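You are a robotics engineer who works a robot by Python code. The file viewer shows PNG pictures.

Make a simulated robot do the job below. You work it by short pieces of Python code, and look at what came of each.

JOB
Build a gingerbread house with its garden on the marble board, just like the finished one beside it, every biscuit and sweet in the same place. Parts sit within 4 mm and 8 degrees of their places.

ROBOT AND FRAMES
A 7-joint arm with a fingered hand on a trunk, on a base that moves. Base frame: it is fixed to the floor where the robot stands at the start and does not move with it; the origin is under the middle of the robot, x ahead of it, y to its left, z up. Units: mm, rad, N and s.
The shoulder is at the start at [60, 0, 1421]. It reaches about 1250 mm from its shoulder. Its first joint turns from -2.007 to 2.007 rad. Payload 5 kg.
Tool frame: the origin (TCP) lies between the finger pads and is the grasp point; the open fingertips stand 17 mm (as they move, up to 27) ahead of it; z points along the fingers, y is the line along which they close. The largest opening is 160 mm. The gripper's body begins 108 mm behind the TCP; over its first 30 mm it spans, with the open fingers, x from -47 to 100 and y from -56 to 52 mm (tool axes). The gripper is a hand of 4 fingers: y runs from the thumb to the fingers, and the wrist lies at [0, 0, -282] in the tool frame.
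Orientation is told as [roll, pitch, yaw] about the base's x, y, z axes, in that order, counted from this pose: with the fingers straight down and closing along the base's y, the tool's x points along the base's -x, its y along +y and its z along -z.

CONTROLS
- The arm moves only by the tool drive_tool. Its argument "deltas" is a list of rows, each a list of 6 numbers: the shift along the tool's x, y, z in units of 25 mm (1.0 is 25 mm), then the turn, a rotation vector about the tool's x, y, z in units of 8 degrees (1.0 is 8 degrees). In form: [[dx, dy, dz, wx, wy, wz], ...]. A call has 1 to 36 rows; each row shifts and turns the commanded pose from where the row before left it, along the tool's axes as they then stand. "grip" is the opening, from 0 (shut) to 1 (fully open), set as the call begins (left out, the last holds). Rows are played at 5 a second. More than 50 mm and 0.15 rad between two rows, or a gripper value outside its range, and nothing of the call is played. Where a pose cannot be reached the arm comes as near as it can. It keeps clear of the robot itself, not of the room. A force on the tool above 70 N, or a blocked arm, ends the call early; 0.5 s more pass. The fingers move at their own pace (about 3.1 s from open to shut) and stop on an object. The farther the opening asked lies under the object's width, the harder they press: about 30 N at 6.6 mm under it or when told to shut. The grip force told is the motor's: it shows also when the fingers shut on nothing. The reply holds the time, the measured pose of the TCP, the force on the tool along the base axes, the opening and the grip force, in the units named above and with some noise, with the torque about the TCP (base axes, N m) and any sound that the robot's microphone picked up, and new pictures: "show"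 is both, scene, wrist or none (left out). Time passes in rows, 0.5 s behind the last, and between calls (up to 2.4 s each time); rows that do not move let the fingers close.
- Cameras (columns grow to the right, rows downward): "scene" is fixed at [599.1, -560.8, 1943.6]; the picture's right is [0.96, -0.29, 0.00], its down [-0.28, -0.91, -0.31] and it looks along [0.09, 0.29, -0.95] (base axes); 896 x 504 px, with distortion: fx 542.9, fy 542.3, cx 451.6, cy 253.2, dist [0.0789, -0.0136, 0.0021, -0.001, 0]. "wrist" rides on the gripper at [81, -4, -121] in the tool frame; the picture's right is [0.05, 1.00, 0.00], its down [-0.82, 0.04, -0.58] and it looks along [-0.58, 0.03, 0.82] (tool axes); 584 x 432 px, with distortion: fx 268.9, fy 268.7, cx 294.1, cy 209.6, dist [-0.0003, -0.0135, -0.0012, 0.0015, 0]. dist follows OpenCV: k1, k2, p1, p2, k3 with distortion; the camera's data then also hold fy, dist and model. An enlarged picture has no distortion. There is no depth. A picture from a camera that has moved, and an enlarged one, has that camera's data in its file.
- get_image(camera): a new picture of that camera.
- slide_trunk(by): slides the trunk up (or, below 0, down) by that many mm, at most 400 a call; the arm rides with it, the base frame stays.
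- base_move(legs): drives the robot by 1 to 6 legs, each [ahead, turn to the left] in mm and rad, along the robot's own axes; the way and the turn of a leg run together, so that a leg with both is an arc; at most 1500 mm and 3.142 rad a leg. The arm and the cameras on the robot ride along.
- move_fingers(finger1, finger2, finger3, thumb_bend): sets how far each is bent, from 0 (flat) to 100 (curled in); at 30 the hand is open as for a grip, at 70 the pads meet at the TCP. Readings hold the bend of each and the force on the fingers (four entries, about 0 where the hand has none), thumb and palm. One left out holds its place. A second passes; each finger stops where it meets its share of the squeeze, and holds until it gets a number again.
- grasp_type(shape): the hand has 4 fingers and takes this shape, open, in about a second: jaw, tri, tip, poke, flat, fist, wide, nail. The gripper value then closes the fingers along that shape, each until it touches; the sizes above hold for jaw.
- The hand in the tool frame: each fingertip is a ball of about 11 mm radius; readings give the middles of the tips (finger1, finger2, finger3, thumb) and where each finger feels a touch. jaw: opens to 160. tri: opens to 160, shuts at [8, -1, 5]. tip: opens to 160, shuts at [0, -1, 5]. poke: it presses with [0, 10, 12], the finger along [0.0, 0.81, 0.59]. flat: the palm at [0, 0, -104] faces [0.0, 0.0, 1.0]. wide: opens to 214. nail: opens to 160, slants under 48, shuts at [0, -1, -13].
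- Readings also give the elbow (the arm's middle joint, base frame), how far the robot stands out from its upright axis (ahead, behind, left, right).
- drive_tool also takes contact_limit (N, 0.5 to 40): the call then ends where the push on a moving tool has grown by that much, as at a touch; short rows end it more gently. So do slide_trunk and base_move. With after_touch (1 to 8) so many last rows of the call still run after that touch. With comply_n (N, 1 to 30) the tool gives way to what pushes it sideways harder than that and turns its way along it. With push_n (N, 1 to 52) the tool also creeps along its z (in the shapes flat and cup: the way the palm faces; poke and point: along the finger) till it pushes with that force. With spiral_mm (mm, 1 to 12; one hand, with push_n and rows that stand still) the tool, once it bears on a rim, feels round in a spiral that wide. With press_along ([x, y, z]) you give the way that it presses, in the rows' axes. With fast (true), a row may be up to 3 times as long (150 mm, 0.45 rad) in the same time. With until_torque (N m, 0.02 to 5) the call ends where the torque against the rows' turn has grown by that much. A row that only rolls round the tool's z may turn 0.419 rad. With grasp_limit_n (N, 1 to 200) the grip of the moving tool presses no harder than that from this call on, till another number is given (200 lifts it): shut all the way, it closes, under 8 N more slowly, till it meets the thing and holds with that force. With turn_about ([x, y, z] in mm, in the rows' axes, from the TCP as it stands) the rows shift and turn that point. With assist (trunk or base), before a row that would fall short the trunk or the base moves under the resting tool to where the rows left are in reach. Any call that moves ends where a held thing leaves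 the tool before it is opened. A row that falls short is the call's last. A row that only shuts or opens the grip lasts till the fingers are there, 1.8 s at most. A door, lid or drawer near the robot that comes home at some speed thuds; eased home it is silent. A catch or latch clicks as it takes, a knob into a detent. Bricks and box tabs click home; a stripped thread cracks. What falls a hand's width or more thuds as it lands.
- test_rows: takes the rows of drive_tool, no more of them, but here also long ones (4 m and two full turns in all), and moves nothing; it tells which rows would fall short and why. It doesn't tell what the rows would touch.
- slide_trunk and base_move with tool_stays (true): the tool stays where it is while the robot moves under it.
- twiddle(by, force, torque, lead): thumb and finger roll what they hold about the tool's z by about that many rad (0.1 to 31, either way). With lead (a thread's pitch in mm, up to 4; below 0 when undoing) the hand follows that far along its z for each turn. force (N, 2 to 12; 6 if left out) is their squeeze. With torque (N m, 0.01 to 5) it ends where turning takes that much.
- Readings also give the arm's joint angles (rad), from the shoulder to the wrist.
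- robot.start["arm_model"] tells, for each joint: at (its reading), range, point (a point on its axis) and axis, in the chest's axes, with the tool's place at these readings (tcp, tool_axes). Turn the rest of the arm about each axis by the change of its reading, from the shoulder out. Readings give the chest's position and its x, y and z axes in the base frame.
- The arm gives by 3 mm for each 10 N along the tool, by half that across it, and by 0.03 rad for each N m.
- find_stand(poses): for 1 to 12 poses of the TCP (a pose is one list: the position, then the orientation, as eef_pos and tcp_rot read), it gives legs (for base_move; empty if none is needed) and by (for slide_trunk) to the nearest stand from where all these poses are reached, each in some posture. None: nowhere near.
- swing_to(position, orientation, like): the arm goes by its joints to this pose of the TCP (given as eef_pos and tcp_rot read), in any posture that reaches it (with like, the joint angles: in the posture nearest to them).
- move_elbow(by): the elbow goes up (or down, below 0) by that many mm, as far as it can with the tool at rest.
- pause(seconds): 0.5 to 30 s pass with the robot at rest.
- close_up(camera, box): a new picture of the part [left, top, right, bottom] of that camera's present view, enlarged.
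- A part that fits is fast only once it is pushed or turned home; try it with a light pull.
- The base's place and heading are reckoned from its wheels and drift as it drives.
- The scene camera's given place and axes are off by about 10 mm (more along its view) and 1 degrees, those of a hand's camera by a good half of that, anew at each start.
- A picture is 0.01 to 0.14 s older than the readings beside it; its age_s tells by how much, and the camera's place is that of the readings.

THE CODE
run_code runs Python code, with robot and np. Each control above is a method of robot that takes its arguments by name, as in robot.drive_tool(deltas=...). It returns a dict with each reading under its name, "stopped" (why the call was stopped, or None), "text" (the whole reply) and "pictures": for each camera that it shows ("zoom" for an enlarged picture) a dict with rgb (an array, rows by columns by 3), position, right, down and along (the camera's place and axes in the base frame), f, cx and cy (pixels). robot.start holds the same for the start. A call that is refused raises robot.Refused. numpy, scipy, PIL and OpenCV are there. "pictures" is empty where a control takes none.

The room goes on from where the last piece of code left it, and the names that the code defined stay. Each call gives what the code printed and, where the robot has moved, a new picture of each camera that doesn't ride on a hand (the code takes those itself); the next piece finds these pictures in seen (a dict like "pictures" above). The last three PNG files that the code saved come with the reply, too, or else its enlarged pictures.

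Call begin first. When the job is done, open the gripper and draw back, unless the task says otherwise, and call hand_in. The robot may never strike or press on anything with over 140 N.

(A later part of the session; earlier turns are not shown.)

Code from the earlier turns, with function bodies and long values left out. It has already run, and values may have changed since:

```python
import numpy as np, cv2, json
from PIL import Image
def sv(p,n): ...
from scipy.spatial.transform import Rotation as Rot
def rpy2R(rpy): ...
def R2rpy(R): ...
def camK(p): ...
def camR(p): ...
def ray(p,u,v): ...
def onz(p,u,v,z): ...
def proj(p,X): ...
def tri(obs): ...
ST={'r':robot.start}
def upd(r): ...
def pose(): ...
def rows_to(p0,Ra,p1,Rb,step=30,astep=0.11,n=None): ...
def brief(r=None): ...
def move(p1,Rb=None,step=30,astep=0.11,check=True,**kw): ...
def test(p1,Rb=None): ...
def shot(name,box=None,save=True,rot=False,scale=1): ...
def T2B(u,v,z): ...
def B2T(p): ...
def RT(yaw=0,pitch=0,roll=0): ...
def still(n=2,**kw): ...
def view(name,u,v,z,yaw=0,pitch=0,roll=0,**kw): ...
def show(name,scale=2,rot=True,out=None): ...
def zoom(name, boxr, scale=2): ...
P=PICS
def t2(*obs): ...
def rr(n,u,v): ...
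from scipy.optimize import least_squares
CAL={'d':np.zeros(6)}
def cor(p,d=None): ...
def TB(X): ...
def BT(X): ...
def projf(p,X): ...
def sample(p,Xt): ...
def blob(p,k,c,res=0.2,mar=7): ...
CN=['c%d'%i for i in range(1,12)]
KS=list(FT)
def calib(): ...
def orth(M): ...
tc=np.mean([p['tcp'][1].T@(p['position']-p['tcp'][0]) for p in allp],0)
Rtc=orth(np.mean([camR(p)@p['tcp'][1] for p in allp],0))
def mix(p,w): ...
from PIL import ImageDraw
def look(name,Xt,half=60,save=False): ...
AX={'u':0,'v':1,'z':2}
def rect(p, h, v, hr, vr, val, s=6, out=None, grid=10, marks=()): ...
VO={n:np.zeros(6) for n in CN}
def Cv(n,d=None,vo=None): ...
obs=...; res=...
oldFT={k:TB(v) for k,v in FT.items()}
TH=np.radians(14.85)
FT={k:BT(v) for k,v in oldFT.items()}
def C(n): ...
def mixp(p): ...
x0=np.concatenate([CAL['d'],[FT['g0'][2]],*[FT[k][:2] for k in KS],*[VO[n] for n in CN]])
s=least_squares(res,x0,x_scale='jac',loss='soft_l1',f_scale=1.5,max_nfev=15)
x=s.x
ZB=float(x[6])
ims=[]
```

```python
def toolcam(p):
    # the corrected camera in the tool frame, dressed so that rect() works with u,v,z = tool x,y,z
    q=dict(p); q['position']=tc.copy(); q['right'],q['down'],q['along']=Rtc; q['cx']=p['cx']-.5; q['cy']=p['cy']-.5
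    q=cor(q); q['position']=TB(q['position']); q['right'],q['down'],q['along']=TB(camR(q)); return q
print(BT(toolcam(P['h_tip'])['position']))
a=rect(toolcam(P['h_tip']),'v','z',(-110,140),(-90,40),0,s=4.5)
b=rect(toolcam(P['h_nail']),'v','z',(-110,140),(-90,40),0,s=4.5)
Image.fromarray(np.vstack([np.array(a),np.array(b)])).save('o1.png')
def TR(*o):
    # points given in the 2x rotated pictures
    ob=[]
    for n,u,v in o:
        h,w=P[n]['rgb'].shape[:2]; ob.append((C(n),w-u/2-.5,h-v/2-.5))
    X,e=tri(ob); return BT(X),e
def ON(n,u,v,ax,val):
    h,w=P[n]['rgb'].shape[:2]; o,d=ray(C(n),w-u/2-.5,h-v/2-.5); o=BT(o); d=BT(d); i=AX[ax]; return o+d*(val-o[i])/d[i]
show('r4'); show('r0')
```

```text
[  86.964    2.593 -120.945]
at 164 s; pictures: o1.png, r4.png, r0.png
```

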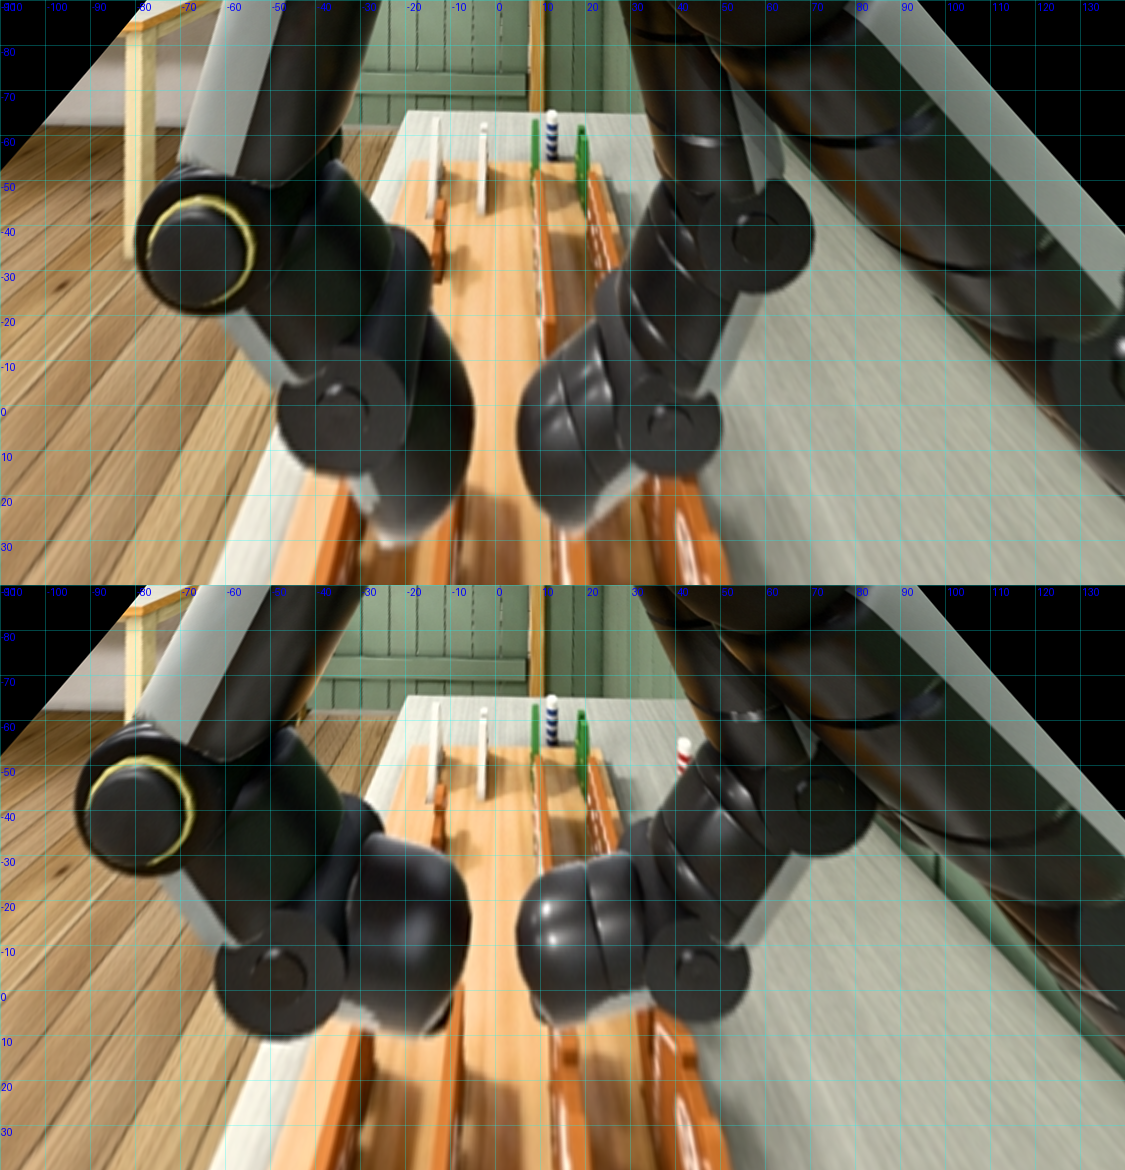

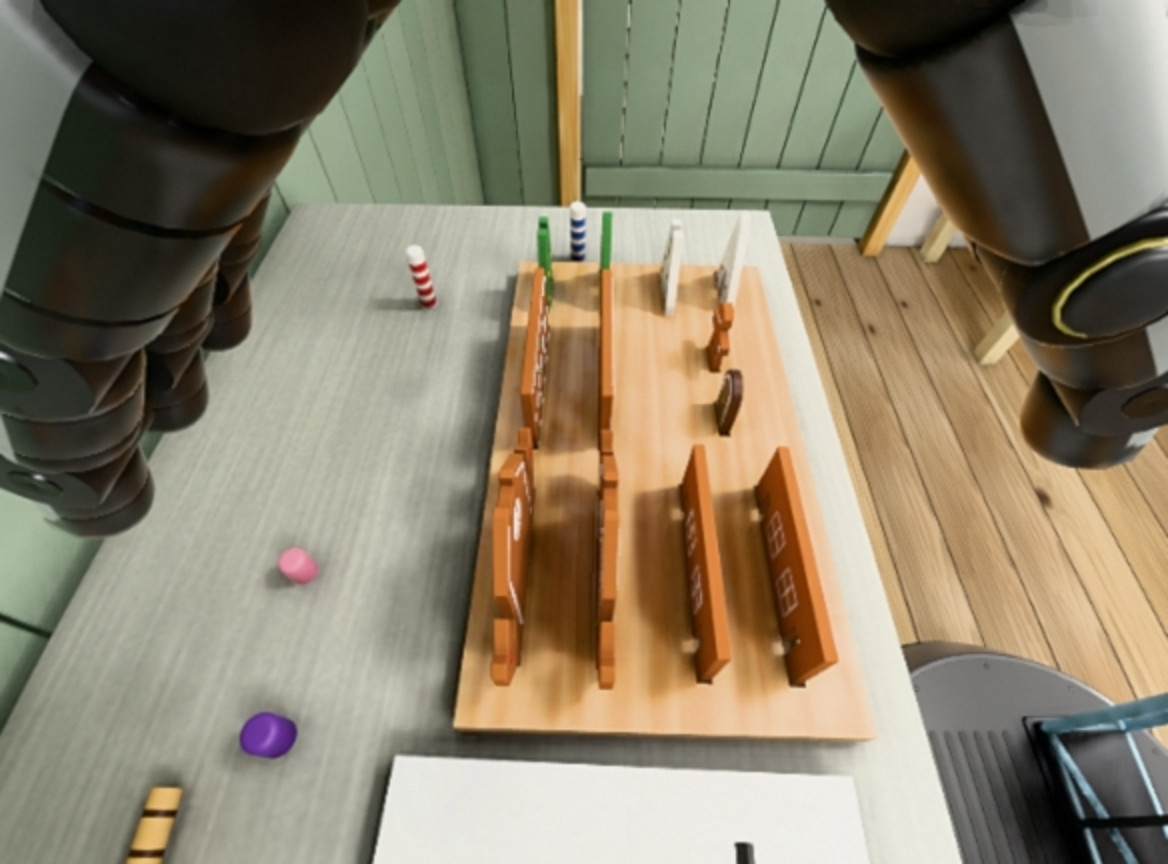

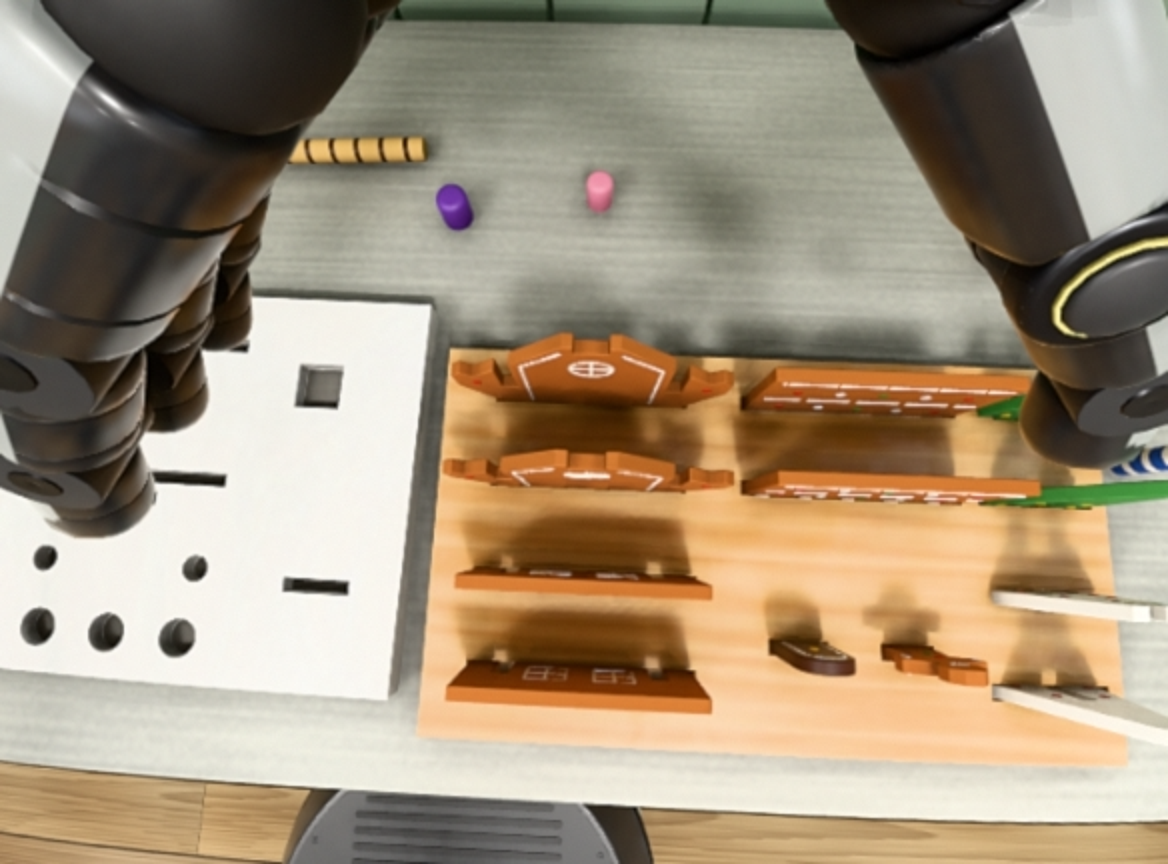

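```python
print(TR(('r4',875,737),('r0',419,736),('r1',331,750)))
print(TR(('r4',454,725),('r0',450,349),('r1a',140,588)))
print(TR(('r4',759,267),('r0',1126,762)))
print(TR(('r4',520,262),('r2a',1129,484)))
print('gable1 window',TR(('r0',588,477),('r1a',513,699)))
print('gable2 window',TR(('r0',591,369),('r1a',533,462),('r4',518,520)))
print('wall1 corner',TR(('r0',446,699),('r1b',25,729),('r4',838,658)))
print('wall2 corner',TR(('r0',455,586),('r1b',114,370),('r4',729,661)))
for n,pts in dict(r1b=[(111,824),(952,857),(178,504),(931,532),(271,227),(879,246),(1047,251)],r1a=[(992,731)],r2a=[(681,841),(738,842),(1141,853),(809,606)],r2b=[(125,634),(292,639),(464,642),(642,762),(1046,773),(708,474),(929,480)]).items():
    for q in pts: print(n,q,ON(n,*q,'z',ZB))
```

```text
(array([ 497.119, -396.576,  837.18 ]), [0.12, 1.05, 0.96])
(array([ 735.834, -391.831,  837.722]), [0.61, 0.31, 0.84])
(array([ 506.099, -811.171,  840.707]), [1.8, 1.8])
(array([ 743.856, -811.007,  837.159]), [0.11, 0.11])
gable1 window (array([ 648.335, -488.254,  911.32 ]), [0.67, 0.67])
gable2 window (array([ 703.796, -486.752,  910.582]), [0.72, 0.37, 0.47])
wall1 corner (array([ 533.947, -424.357,  892.144]), [1.23, 1.3, 0.84])
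wall2 corner (array([ 589.159, -422.029,  888.623]), [0.84, 0.8, 0.26])
r1b (111, 824) [ 531.465 -421.169  838.875]
r1b (952, 857) [ 534.022 -558.117  838.875]
r1b (178, 504) [ 586.336 -420.145  838.875]
r1b (931, 532) [ 588.601 -557.124  838.875]
r1b (271, 227) [ 645.755 -426.139  838.875]
r1b (879, 246) [ 648.097 -549.291  838.875]
r1b (1047, 251) [ 648.797 -582.995  838.875]
r1a (992, 731) [ 703.423 -582.317  838.875]
r2a (681, 841) [ 651.494 -720.972  838.875]
r2a (738, 842) [ 651.759 -731.096  838.875]
r2a (1141, 853) [ 652.801 -802.453  838.875]
r2a (809, 606) [ 706.693 -744.565  838.875]
r2b (125, 634) [ 555.312 -637.231  838.875]
r2b (292, 639) [ 555.803 -668.29   838.875]
r2b (464, 642) [ 556.703 -700.161  838.875]
r2b (642, 762) [ 537.022 -733.153  838.875]
r2b (1046, 773) [ 538.402 -804.525  838.875]
r2b (708, 474) [ 591.874 -746.049  838.875]
r2b (929, 480) [ 592.623 -789.618  838.875]
at 164 s; pictures: none, as the robot has not moved
```

```python
def rectp(p,O,a1,a2,hr,vr,s=6,out=None,grid=10,marks=(),alpha=70):
    if isinstance(p,str): p=C(p)
    O,a1,a2=[np.array(t,float) for t in (O,a1,a2)]
    nh=int(abs(hr[1]-hr[0])*s); nv=int(abs(vr[1]-vr[0])*s)
    a=hr[0]+(np.arange(nh)+.5)/nh*(hr[1]-hr[0]); b=vr[0]+(np.arange(nv)+.5)/nv*(vr[1]-vr[0])
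    X=O+a[None,:,None]*a1+b[:,None,None]*a2
    im=Image.fromarray(sample(p,X)); d=ImageDraw.Draw(im,'RGBA')
    fx=lambda t:(t-hr[0])/(hr[1]-hr[0])*nh; fy=lambda t:(t-vr[0])/(vr[1]-vr[0])*nv
    if grid:
      for t in np.arange(np.ceil(min(hr)/grid)*grid,max(hr),grid): d.line([fx(t),0,fx(t),nv],fill=(0,255,255,alpha)); d.text((fx(t)+2,1),'%g'%t,fill=(0,0,255,255))
      for t in np.arange(np.ceil(min(vr)/grid)*grid,max(vr),grid): d.line([0,fy(t),nh,fy(t)],fill=(0,255,255,alpha)); d.text((1,fy(t)+1),'%g'%t,fill=(0,0,255,255))
    for m in marks: d.line([(fx(x),fy(y)) for x,y in m],fill=(255,0,255,255))
    if out: im.save(out+'.png')
    return im
def vst(ims,out):
    w=max(i.width for i in ims); c=Image.new('RGB',(w,sum(i.height+4 for i in ims))); y=0
    for i in ims: c.paste(i,(0,y)); y+=i.height+4
    c.save(out+'.png'); return c
def hst(ims,out=None):
    h=max(i.height for i in ims); c=Image.new('RGB',(sum(i.width+4 for i in ims),h)); x=0
    for i in ims: c.paste(i,(x,0)); x+=i.width+4
    if out: c.save(out+'.png')
    return c
RY=np.radians(1.15); rv=np.array([-np.sin(RY),np.cos(RY),0]); ru=np.array([np.cos(RY),np.sin(RY),0]); ez=np.array([0,0,1.]); ZR=837.5
def mid(n,a,b): return (ON(n,*a,'z',ZR)+ON(n,*b,'z',ZR))/2
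O=dict(w1=mid('r1b',(111,824),(952,857)),w2=mid('r1b',(178,504),(931,532)),G1=mid('r1b',(271,227),(879,246)),
 gU=mid('r2a',(738,842),(1141,853)),man=mid('r2b',(292,639),(464,642)),wU=mid('r2b',(642,762),(1046,773)),wL=mid('r2b',(708,474),(929,480)))
for k in O: print(k,O[k])
vst([rectp('r1a',O['G1']+ru,rv,ez,(95,-95),(105,10)),rectp('r1b',O['G1']+ru,rv,ez,(95,-95),(55,-10)),rectp('r1b',O['w2']+ru,rv,ez,(95,-95),(60,-10))],'o1')
vst([hst([rectp('r2a',O['gU']+ru,rv,ez,(45,-45),(95,-10)),rectp('r2a',O['gU']+56*ru,rv,ez,(45,-45),(95,-10))]),
 hst([rectp('r2a',O['gU']+ru+rv*110,rv,ez,(45,-45),(75,-10)),rectp('r2b',O['man']+ru,rv,ez,(70,-30),(75,-10))])],'o2')
```

```text
w1 [ 533.005 -489.537  837.5  ]
w2 [ 587.996 -488.523  837.5  ]
G1 [ 647.742 -487.599  837.5  ]
gU [ 653.16  -767.024  837.5  ]
man [ 556.668 -684.075  837.5  ]
wU [ 538.037 -769.099  837.5  ]
wL [ 592.838 -768.089  837.5  ]
at 164 s; pictures: o1.png, o2.png
```

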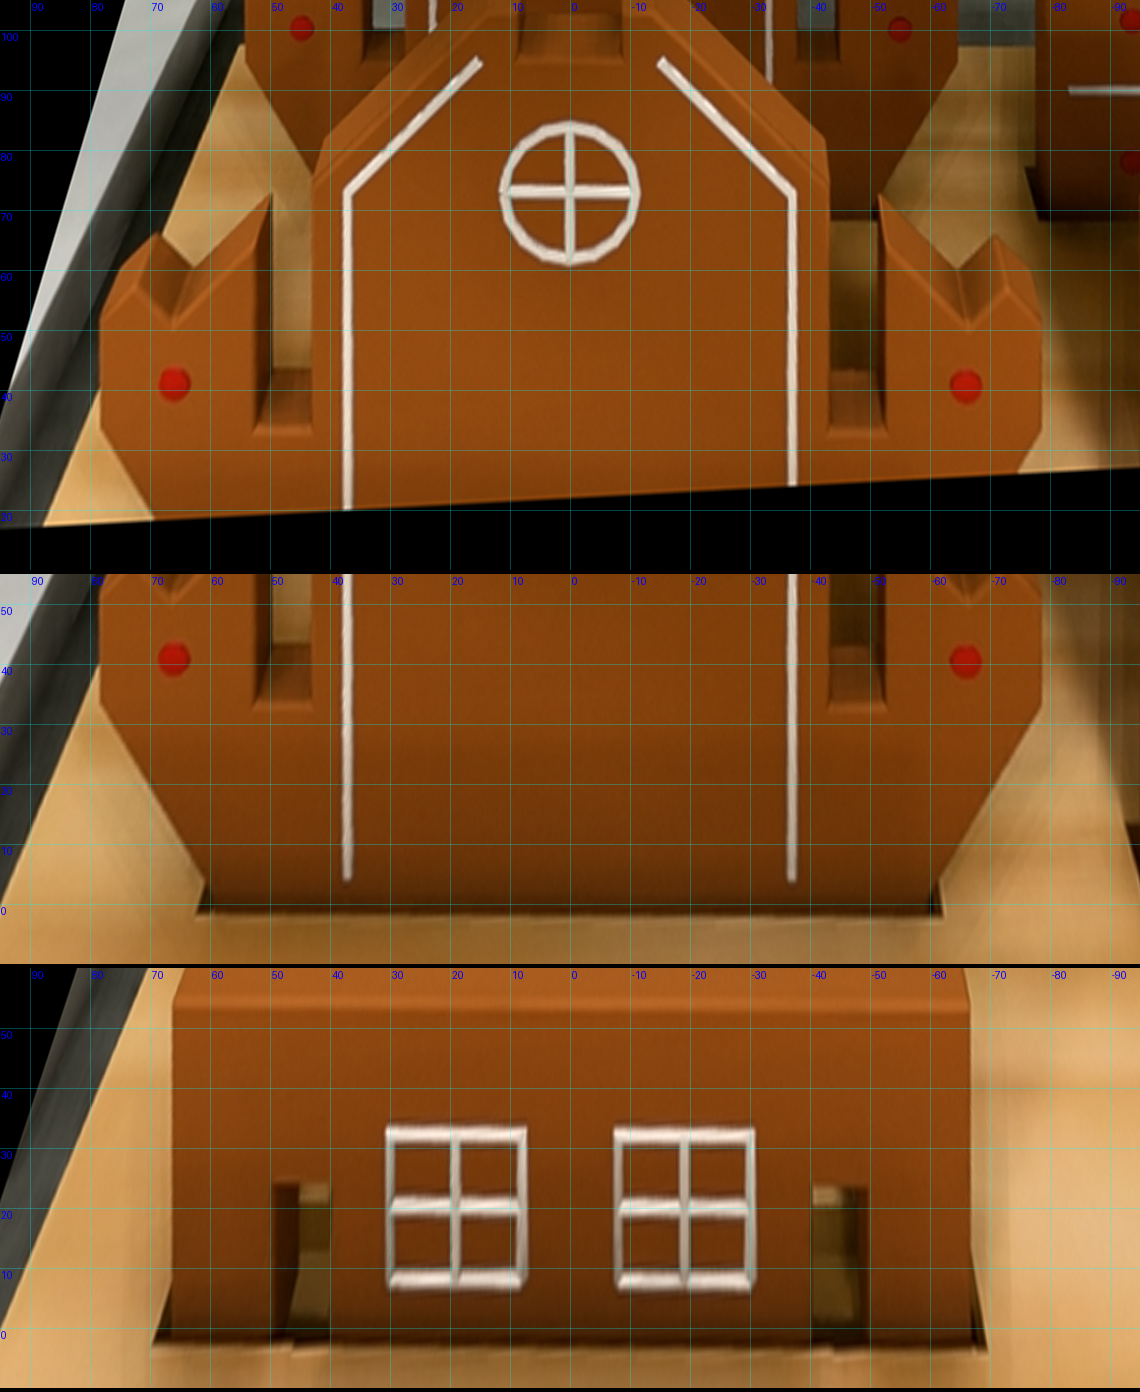

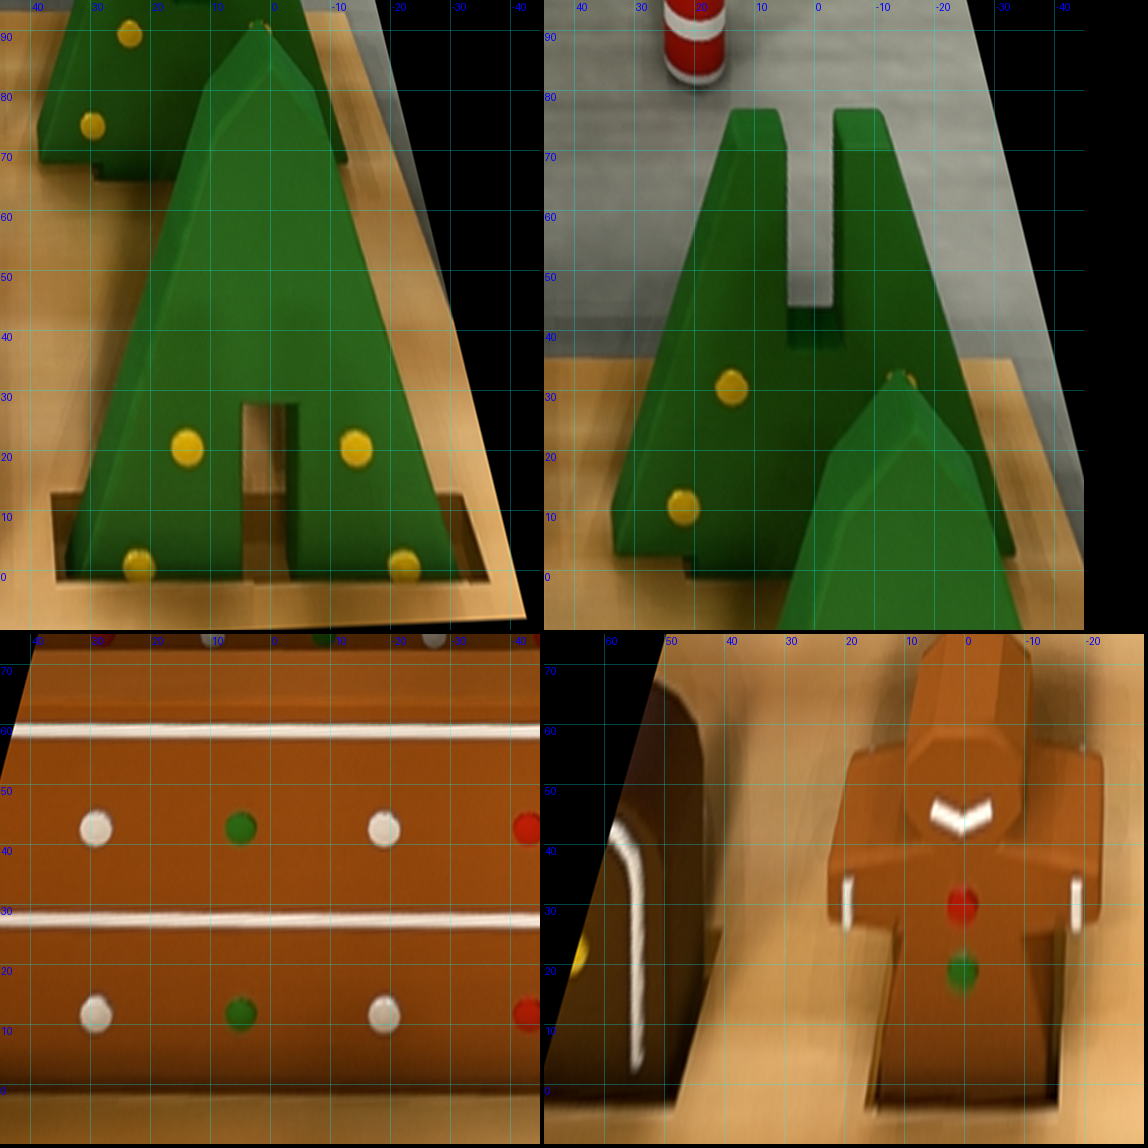

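```python
upd(robot.grasp_type(shape='wide'))
ZT=820
view('s1',800,-330,1000,-90,10,save=False); look('s1p',[850,-392,832],35); look('s1k',[865,-485,832],35); look('s1w',[905,-300,828],80)
view('s2',790,-330,1010,0,10,save=False); look('s2p',[850,-392,832],35); look('s2k',[865,-485,832],35); look('s2w',[905,-290,828],70); look('s2c',[955,-195,875],75)
hst([Image.fromarray(P[n]['rgb']).rotate(180) for n in ['s1','s1p','s1k']],'o1')
hst([Image.fromarray(P[n]['rgb']).rotate(180) for n in ['s2','s2p','s2k']],'o2')
hst([Image.fromarray(P[n]['rgb']).rotate(180) for n in ['s1w','s2w','s2c']],'o3')
```

```text
s1 [ 799.418 -330.418  999.3  ] [-0.002, 0.17, -1.31] [0.586, 0.833, 0.712, 1.651, -0.45, 0.855, 0.274] [551.1, -378.1, 1531.2]
s2 [ 790.841 -328.041 1010.4  ] [0.006, 0.176, 0.258] [0.625, 1.004, 0.977, 1.527, -0.791, 1.253, -1.023] [590.1, -398.7, 1468.3]
at 171 s; pictures: scene, o1.png, o2.png, o3.png
```

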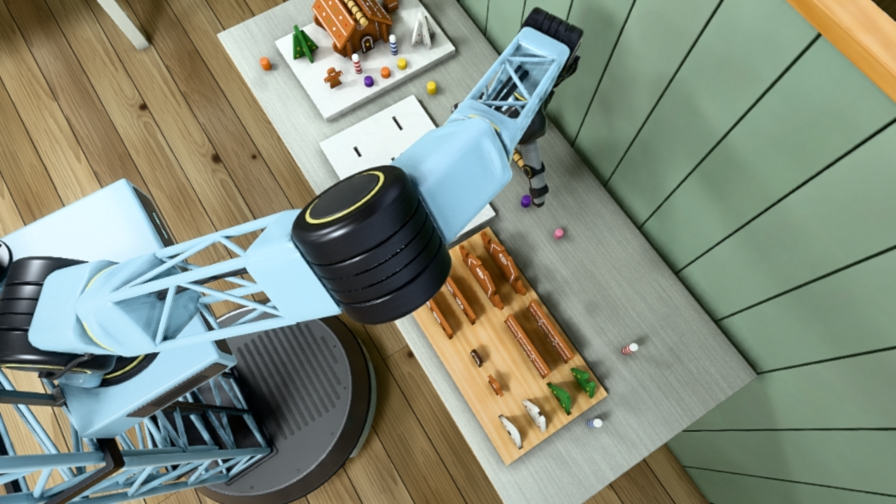

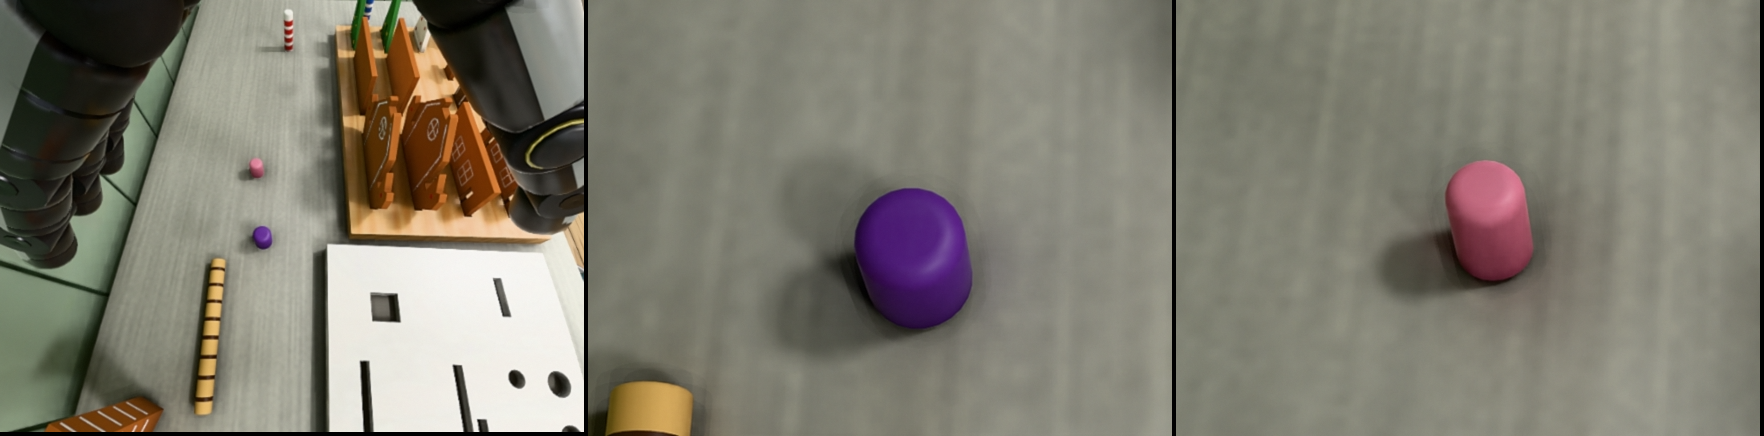

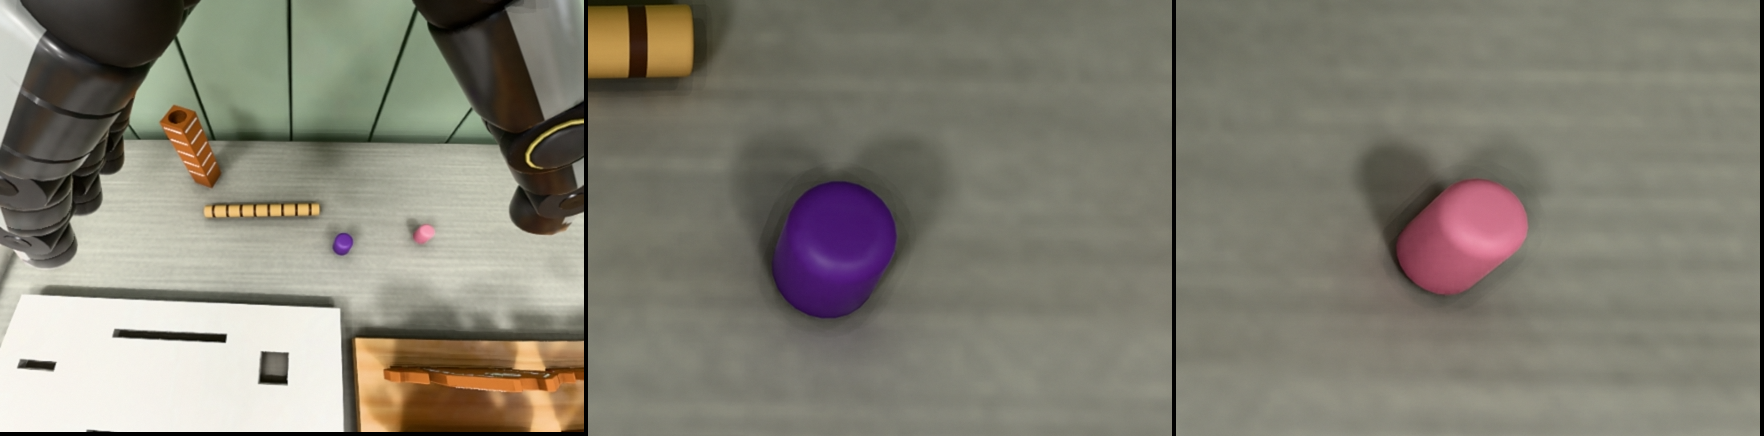

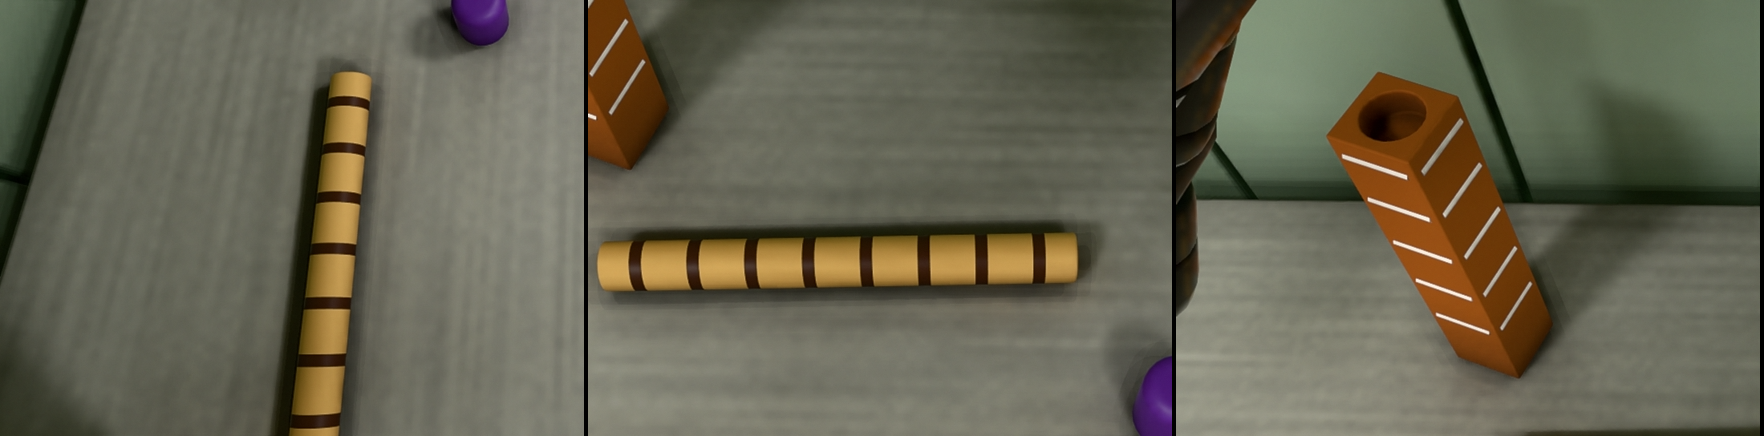

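```python
def rev(r,h,rt,rb,n=48):
    pr=[(r-rb+rb*np.sin(a),rb-rb*np.cos(a)) for a in np.linspace(0,np.pi/2,4)]+[(r-rt+rt*np.cos(a),h-rt+rt*np.sin(a)) for a in np.linspace(0,np.pi/2,6)]
    t=np.arange(n)*2*np.pi/n
    return np.array([[q*np.cos(a),q*np.sin(a),z] for q,z in pr for a in t])
def hull_samples(X,cam,sp=5):
    uv=projf(cam,TB(X)); idx=cv2.convexHull(uv.astype(np.float32),returnPoints=False)[:,0]; S=[]; acc=0
    for i,j in zip(idx,np.roll(idx,-1)):
        L=np.linalg.norm(uv[j]-uv[i])
        while acc<L: S.append((i,j,acc/L)); acc+=sp
        acc-=L
    return np.array(S)
def find_edges(cam,uv,nr,L,chroma=0.,minG=3.):
    img=cam.get('_f')
    if img is None:
        img=cv2.GaussianBlur(cam['rgb'].astype(np.float32),(0,0),0.7); cam['_f']=img
    s=np.arange(-L-1,L+1.01,0.5); tg=np.c_[-nr[:,1],nr[:,0]]; pr=0
    for t in (-2,-1,0,1,2):
        q=(uv[:,None]+s[None,:,None]*nr[:,None]+t*tg[:,None]).astype(np.float32)
        pr=pr+cv2.remap(img,q[...,0],q[...,1],cv2.INTER_LINEAR,borderMode=cv2.BORDER_REPLICATE)/5
    g=(pr[:,2:]-pr[:,:-2]); gm=g.mean(-1,keepdims=True); G=np.sqrt(((g-chroma*gm)**2).mean(-1)); s=s[1:-1]
    pk=np.zeros_like(G,bool); pk[:,1:-1]=(G[:,1:-1]>=G[:,:-2])&(G[:,1:-1]>=G[:,2:])
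    k=np.argmax(pk*G*np.exp(-0.5*(s/(0.7*L))**2),1); k=np.clip(k,1,len(s)-2); a=np.arange(len(k))
    y0,y1,y2=G[a,k-1],G[a,k],G[a,k+1]; d=s[k]+0.5*np.clip(0.5*(y0-y2)/np.minimum(y0-2*y1+y2,-1e-6),-1,1)
    return d,np.where(pk[a,k]&(y1>minG),y1,0)
def edgefit(cams,pts,sel,x0,sig,Ls=(25,14,8,5,3,3),chroma=0.,mask=None,minG=3.,verbose=True):
    x0=np.array(x0,float); x=x0.copy(); sig=np.array(sig,float)
    for L in Ls:
        D=[]; X=pts(x)
        for c in cams:
            S=sel(X,c)
            if len(S)==0: continue
            i,j,t=S[:,0].astype(int),S[:,1].astype(int),S[:,2:3]; Y=X[i]*(1-t)+X[j]*t
            uv=projf(c,TB(Y)); tg=projf(c,TB(Y+0.01*(X[j]-X[i])))-uv; tg/=np.linalg.norm(tg,axis=1)[:,None]+1e-12; nr=np.c_[tg[:,1],-tg[:,0]]
            h,w=c['rgb'].shape[:2]; ok=(uv[:,0]>3)&(uv[:,0]<w-4)&(uv[:,1]>3)&(uv[:,1]<h-4)
            if mask is not None: ok&=mask(Y,c)
            if not ok.any(): continue
            i,j,t,uv,nr=i[ok],j[ok],t[ok],uv[ok],nr[ok]
            d,g=find_edges(c,uv,nr,L,chroma,minG); ok=g>0
            D.append((c,i[ok],j[ok],t[ok],(uv+d[:,None]*nr)[ok],nr[ok],np.sqrt(np.minimum(g[ok],20)/20)))
        def rs(x,D=D):
            X=pts(x); return [((projf(c,TB(X[i]*(1-t)+X[j]*t))-q)*nr).sum(1) for c,i,j,t,q,nr,w in D]
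        W=np.concatenate([d[6] for d in D]); sc=max(0.7,L/4)
        for _ in range(4):
            e=np.concatenate(rs(x)); J=np.stack([(np.concatenate(rs(x+np.eye(len(x))[k]*sig[k]*1e-3))-e)/1e-3 for k in range(len(x))],1)
            w=W**2/(1+(e/(sc*(3 if _==0 and L>5 else 1)))**2)/(sc*2.5)**2
            H=J.T@(J*w[:,None])+np.eye(len(x)); x=x-sig*np.linalg.solve(H,J.T@(w*e)+(x-x0)/sig)
    e=np.concatenate(rs(x)); sd=sig*np.sqrt(np.diag(np.linalg.inv(H)))
    if verbose: print('fit',x,'sd',sd,'n',len(e),'med',round(float(np.median(abs(e))),2),'inl',round(float((abs(e)<1).mean()),2))
    edgefit.last=(D,pts(x)); return x
def overlay(out=None,scale=2,rot=True):
    D,X=edgefit.last; ims=[]
    for c,i,j,t,q,nr,w in D:
        sc=scale if c['rgb'].shape[1]<700 else scale*0.75
        im=Image.fromarray(c['rgb']); im=im.resize((int(im.width*sc),int(im.height*sc)),Image.BICUBIC); d=ImageDraw.Draw(im)
        uv=projf(c,TB(X[i]*(1-t)+X[j]*t)); e=abs(((uv-q)*nr).sum(1))
        for (a,b),ee in zip((uv+.5)*sc,e): d.ellipse([a-1,b-1,a+1,b+1],fill=(0,255,0) if ee<1 else (255,0,255))
        ims.append(im.rotate(180) if rot and c['rgb'].shape[1]<700 else im)
    return hst(ims,out)
OBJ={}
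def fitrev(names,x0,sig=(5,5,2,2,3,2,1),**kw):
    return edgefit([C(n) for n in names],lambda x:rev(*x[3:7])+x[:3],hull_samples,x0,sig,**kw)
OBJ['purple']=fitrev(['s1p','s2p'],[845,-390,820,11,28,4,1.5],chroma=0.8); a=overlay(scale=1.3)
OBJ['pink']=fitrev(['s1k','s2k'],[866,-487,820,9,26,4,1.5],chroma=0.8); b=overlay(scale=1.3); vst([a,b],'o1')
print(TR(('s2c',2*(1520-1176),2*377),('s1',2*160,2*408)))
```

```text
fit [ 840.922 -381.609  822.845   10.754   27.317    4.349    2.18 ] sd [0.13  0.14  0.941 0.1   1.549 1.719 0.887] n 162 med 0.18 inl 1.0
fit [ 858.672 -482.034  823.106    8.845   25.227    4.168    2.069] sd [0.176 0.281 0.826 0.096 1.275 1.568 0.894] n 144 med 0.27 inl 1.0
(array([ 926.876, -203.721,  817.727]), [1.42, 1.42])
at 171 s; pictures: o1.png
```

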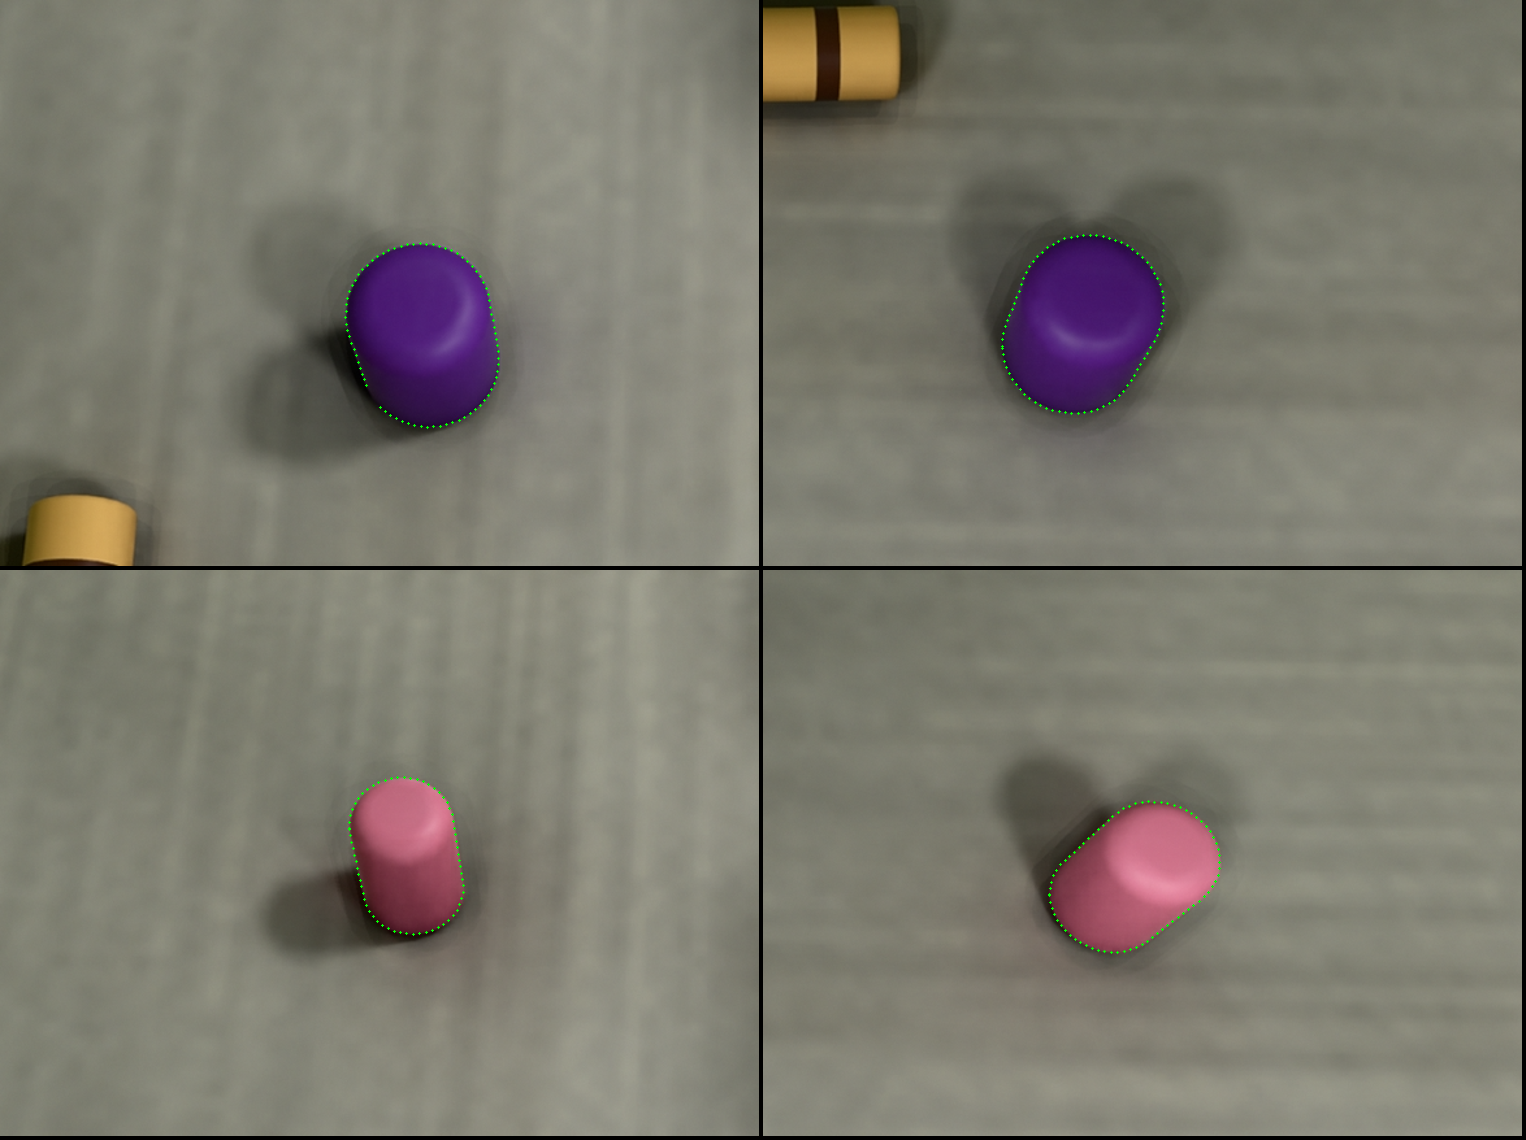

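```python
RTH=lambda: Rot.from_euler('z',TH).as_matrix()
def est():
    # TCP pose in the table frame from both pose sources
    p=shot('_e',save=False); q=mixp(p); R=orth(camR(q).T@Rtc); return BT(q['position']-R@tc),RTH().T@R
def tp(n):
    q=mixp(P[n]); vo=VO.get(n,np.zeros(6)); Rc=Rot.from_rotvec(vo[3:]).as_matrix()@camR(q); R=orth(Rc.T@Rtc); return BT(q['position']+vo[:3]-R@tc),RTH().T@R
def Rt(yaw=0,pitch=0,roll=0): return RTH().T@RT(yaw,pitch,roll)
def ang(R): return np.degrees(R2rpy(R))[::-1]
def tb(r=None):
    r=r or ST['r']; print('t',r['clock'],'T',BT(r['eef_pos']).round(1),'ypr',(np.degrees(r['tcp_rot'])[::-1]-[np.degrees(TH),0,0]).round(1),'F',BT(r['force']).round(1),'w',r['grip_width'],'gf',r['gripper_force'],'stop',r['stopped'],r.get('sound',''))
def go(X,R=None,step=30,astep=0.11,settle=1,**kw):
    p0,Ra=est(); R=Ra if R is None else R
    rows=rows_to(p0,Ra,X,R,step,astep)+[[0.]*6]*settle
    while rows:
        r=upd(robot.drive_tool(deltas=rows[:36],**kw)); rows=rows[36:]
        if r['stopped']: print('STOPPED',r['stopped']); break
    if 'short' in r['text']: print(r['text'])
    return r
def rel(d,rv=(0,0,0),step=10,astep=0.05,settle=1,**kw):
    # shift d (mm) and turn rv (deg), both in table axes
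    p0,Ra=pose(); Ra=RTH().T@Ra
    rows=rows_to(np.zeros(3),Ra,d,Rot.from_rotvec(np.radians(rv)).as_matrix()@Ra,step,astep)+[[0.]*6]*settle
    while rows:
        r=upd(robot.drive_tool(deltas=rows[:36],**kw)); rows=rows[36:]
        if r['stopped']: break
    return r
def opening(w,n=2,**kw):
    r=still(1,grip=float(w/160),**kw); return still(n)
go([700,-200,1000],Rt(-90))
upd(robot.grasp_type(shape='tip')); opening(6,6)
go([680,-150,870]); tb(); print(est()[0])
r=rel([0,0,-25],step=1,settle=0,contact_limit=2.0); print(r['text']); print(est()[0])
r=upd(robot.pause(seconds=0.6)); tb()
rel([0,0,30]); tb()
```

```text
t 182.1 T [ 680.1 -152.   870.1] ypr [-90.   -0.3  -0.1] F [ 1.3  0.6 -0.1] w 6.2 gf 0.0 stop None 
[ 679.863 -151.4    869.828]
clock: 185.2
eef_pos: [696.4, 29.8, 859.3]
tcp_rot: [-0.002, -0.006, -1.312]
force: [-0.1, 0.2, 0.5]
wrist_torque: [-0.03, 0.03, -0.02]
grip_width: 6.2
gripper_force: 0.0
shape: tip
bend: [1.0, 69.0, 1.0, 69.0]
finger forces: [0.0, 0.0, 0.1, 0.0, 1.0, 0.1]
fingertips: [[30.3, 125.2, -15.4], [0.4, 13.4, 6.0], [-31.0, 125.1, -14.6], [0.2, -15.3, 4.0]]
touch: [-, -, -, [6.1, -18.1, 18.6]]
joint angles: [0.115, 0.855, 0.475, 1.923, -0.737, 0.546, 0.894]
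elbow: [563.7, -199.0, 1519.0]
joints allow a turn about the tool's z of: [3.665, -4.189]
trunk travel left (down, up): [-576.0, 414.0]
robot x, y, heading: [112.5, -305.3, 0.286]
stands out: [796.0, 310.0, 350.0, 350.0]
chest position: [110.5, -304.4, 1220.2]
chest axes: [[0.9598, 0.2805, -0.0001], [-0.2805, 0.9598, -0.0001], [0.0, 0.0001, 1.0]]
stopped in row 13: the force on the tool changed by as much as was asked; the commanded pose now lies on the row's line, as far along as the tool got
[ 679.611 -150.11   859.047]
t 185.8 T [ 680.8 -149.7  859.4] ypr [-90.   -0.3  -0.1] F [-0.4 -0.2  0.8] w 6.2 gf 0.0 stop None 
t 187.1 T [ 678.8 -150.7  889.5] ypr [-90.   -0.3   0. ] F [0.6 0.6 0.3] w 6.2 gf 0.0 stop None
at 187 s; pictures: scene
```

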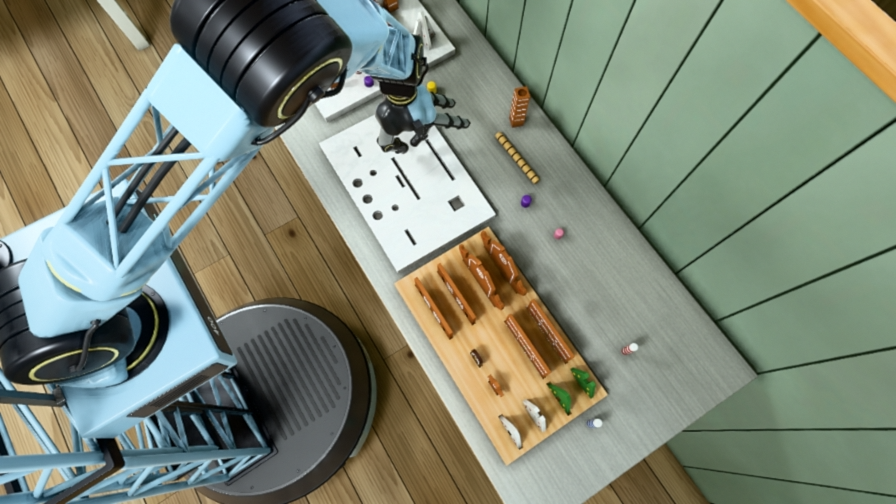

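```python
go([800,-300,900]); go([800,-300,852])
r=rel([0,0,-20],step=1,settle=0,contact_limit=2.0); tb(); print(r.get('touch'),est()[0])
rel([0,0,60],step=20)
opening(40)
go([841,-381.6,880],Rt(-90)); tb()
shot('g1',save=False); look('g1z',[841,-381.6,836],30)
OBJ['purple']=edgefit([C(n) for n in ['s1p','s2p','g1z']],lambda x:rev(*x[3:7])+x[:3],hull_samples,OBJ['purple'],(5,5,2,2,3,2,1),chroma=0.8); overlay('o1',1); show('g1')
```

```text
t 193.3 T [ 802.  -299.3  839.6] ypr [-90.   -0.3  -0.1] F [ 0.  -0.6  1.2] w 6.2 gf 0.1 stop stopped in row 15: the force on the tool changed by as much as was asked; the commanded pose now lies on the row's line, as far along as the tool got 
[None, None, None, [6.0, -18.1, 19.2]] [ 801.524 -299.596  839.913]
t 197.6 T [ 840.9 -381.3  879.8] ypr [-90.    0.2   0.1] F [ 0.1  0.3 -0.3] w 40.3 gf 0.0 stop None 
fit [ 840.885 -381.561  823.158   10.775   27.22     4.542    2.219] sd [0.13  0.139 0.931 0.099 1.547 1.716 0.887] n 161 med 0.13 inl 1.0
at 198 s; pictures: scene, o1.png, g1.png
```

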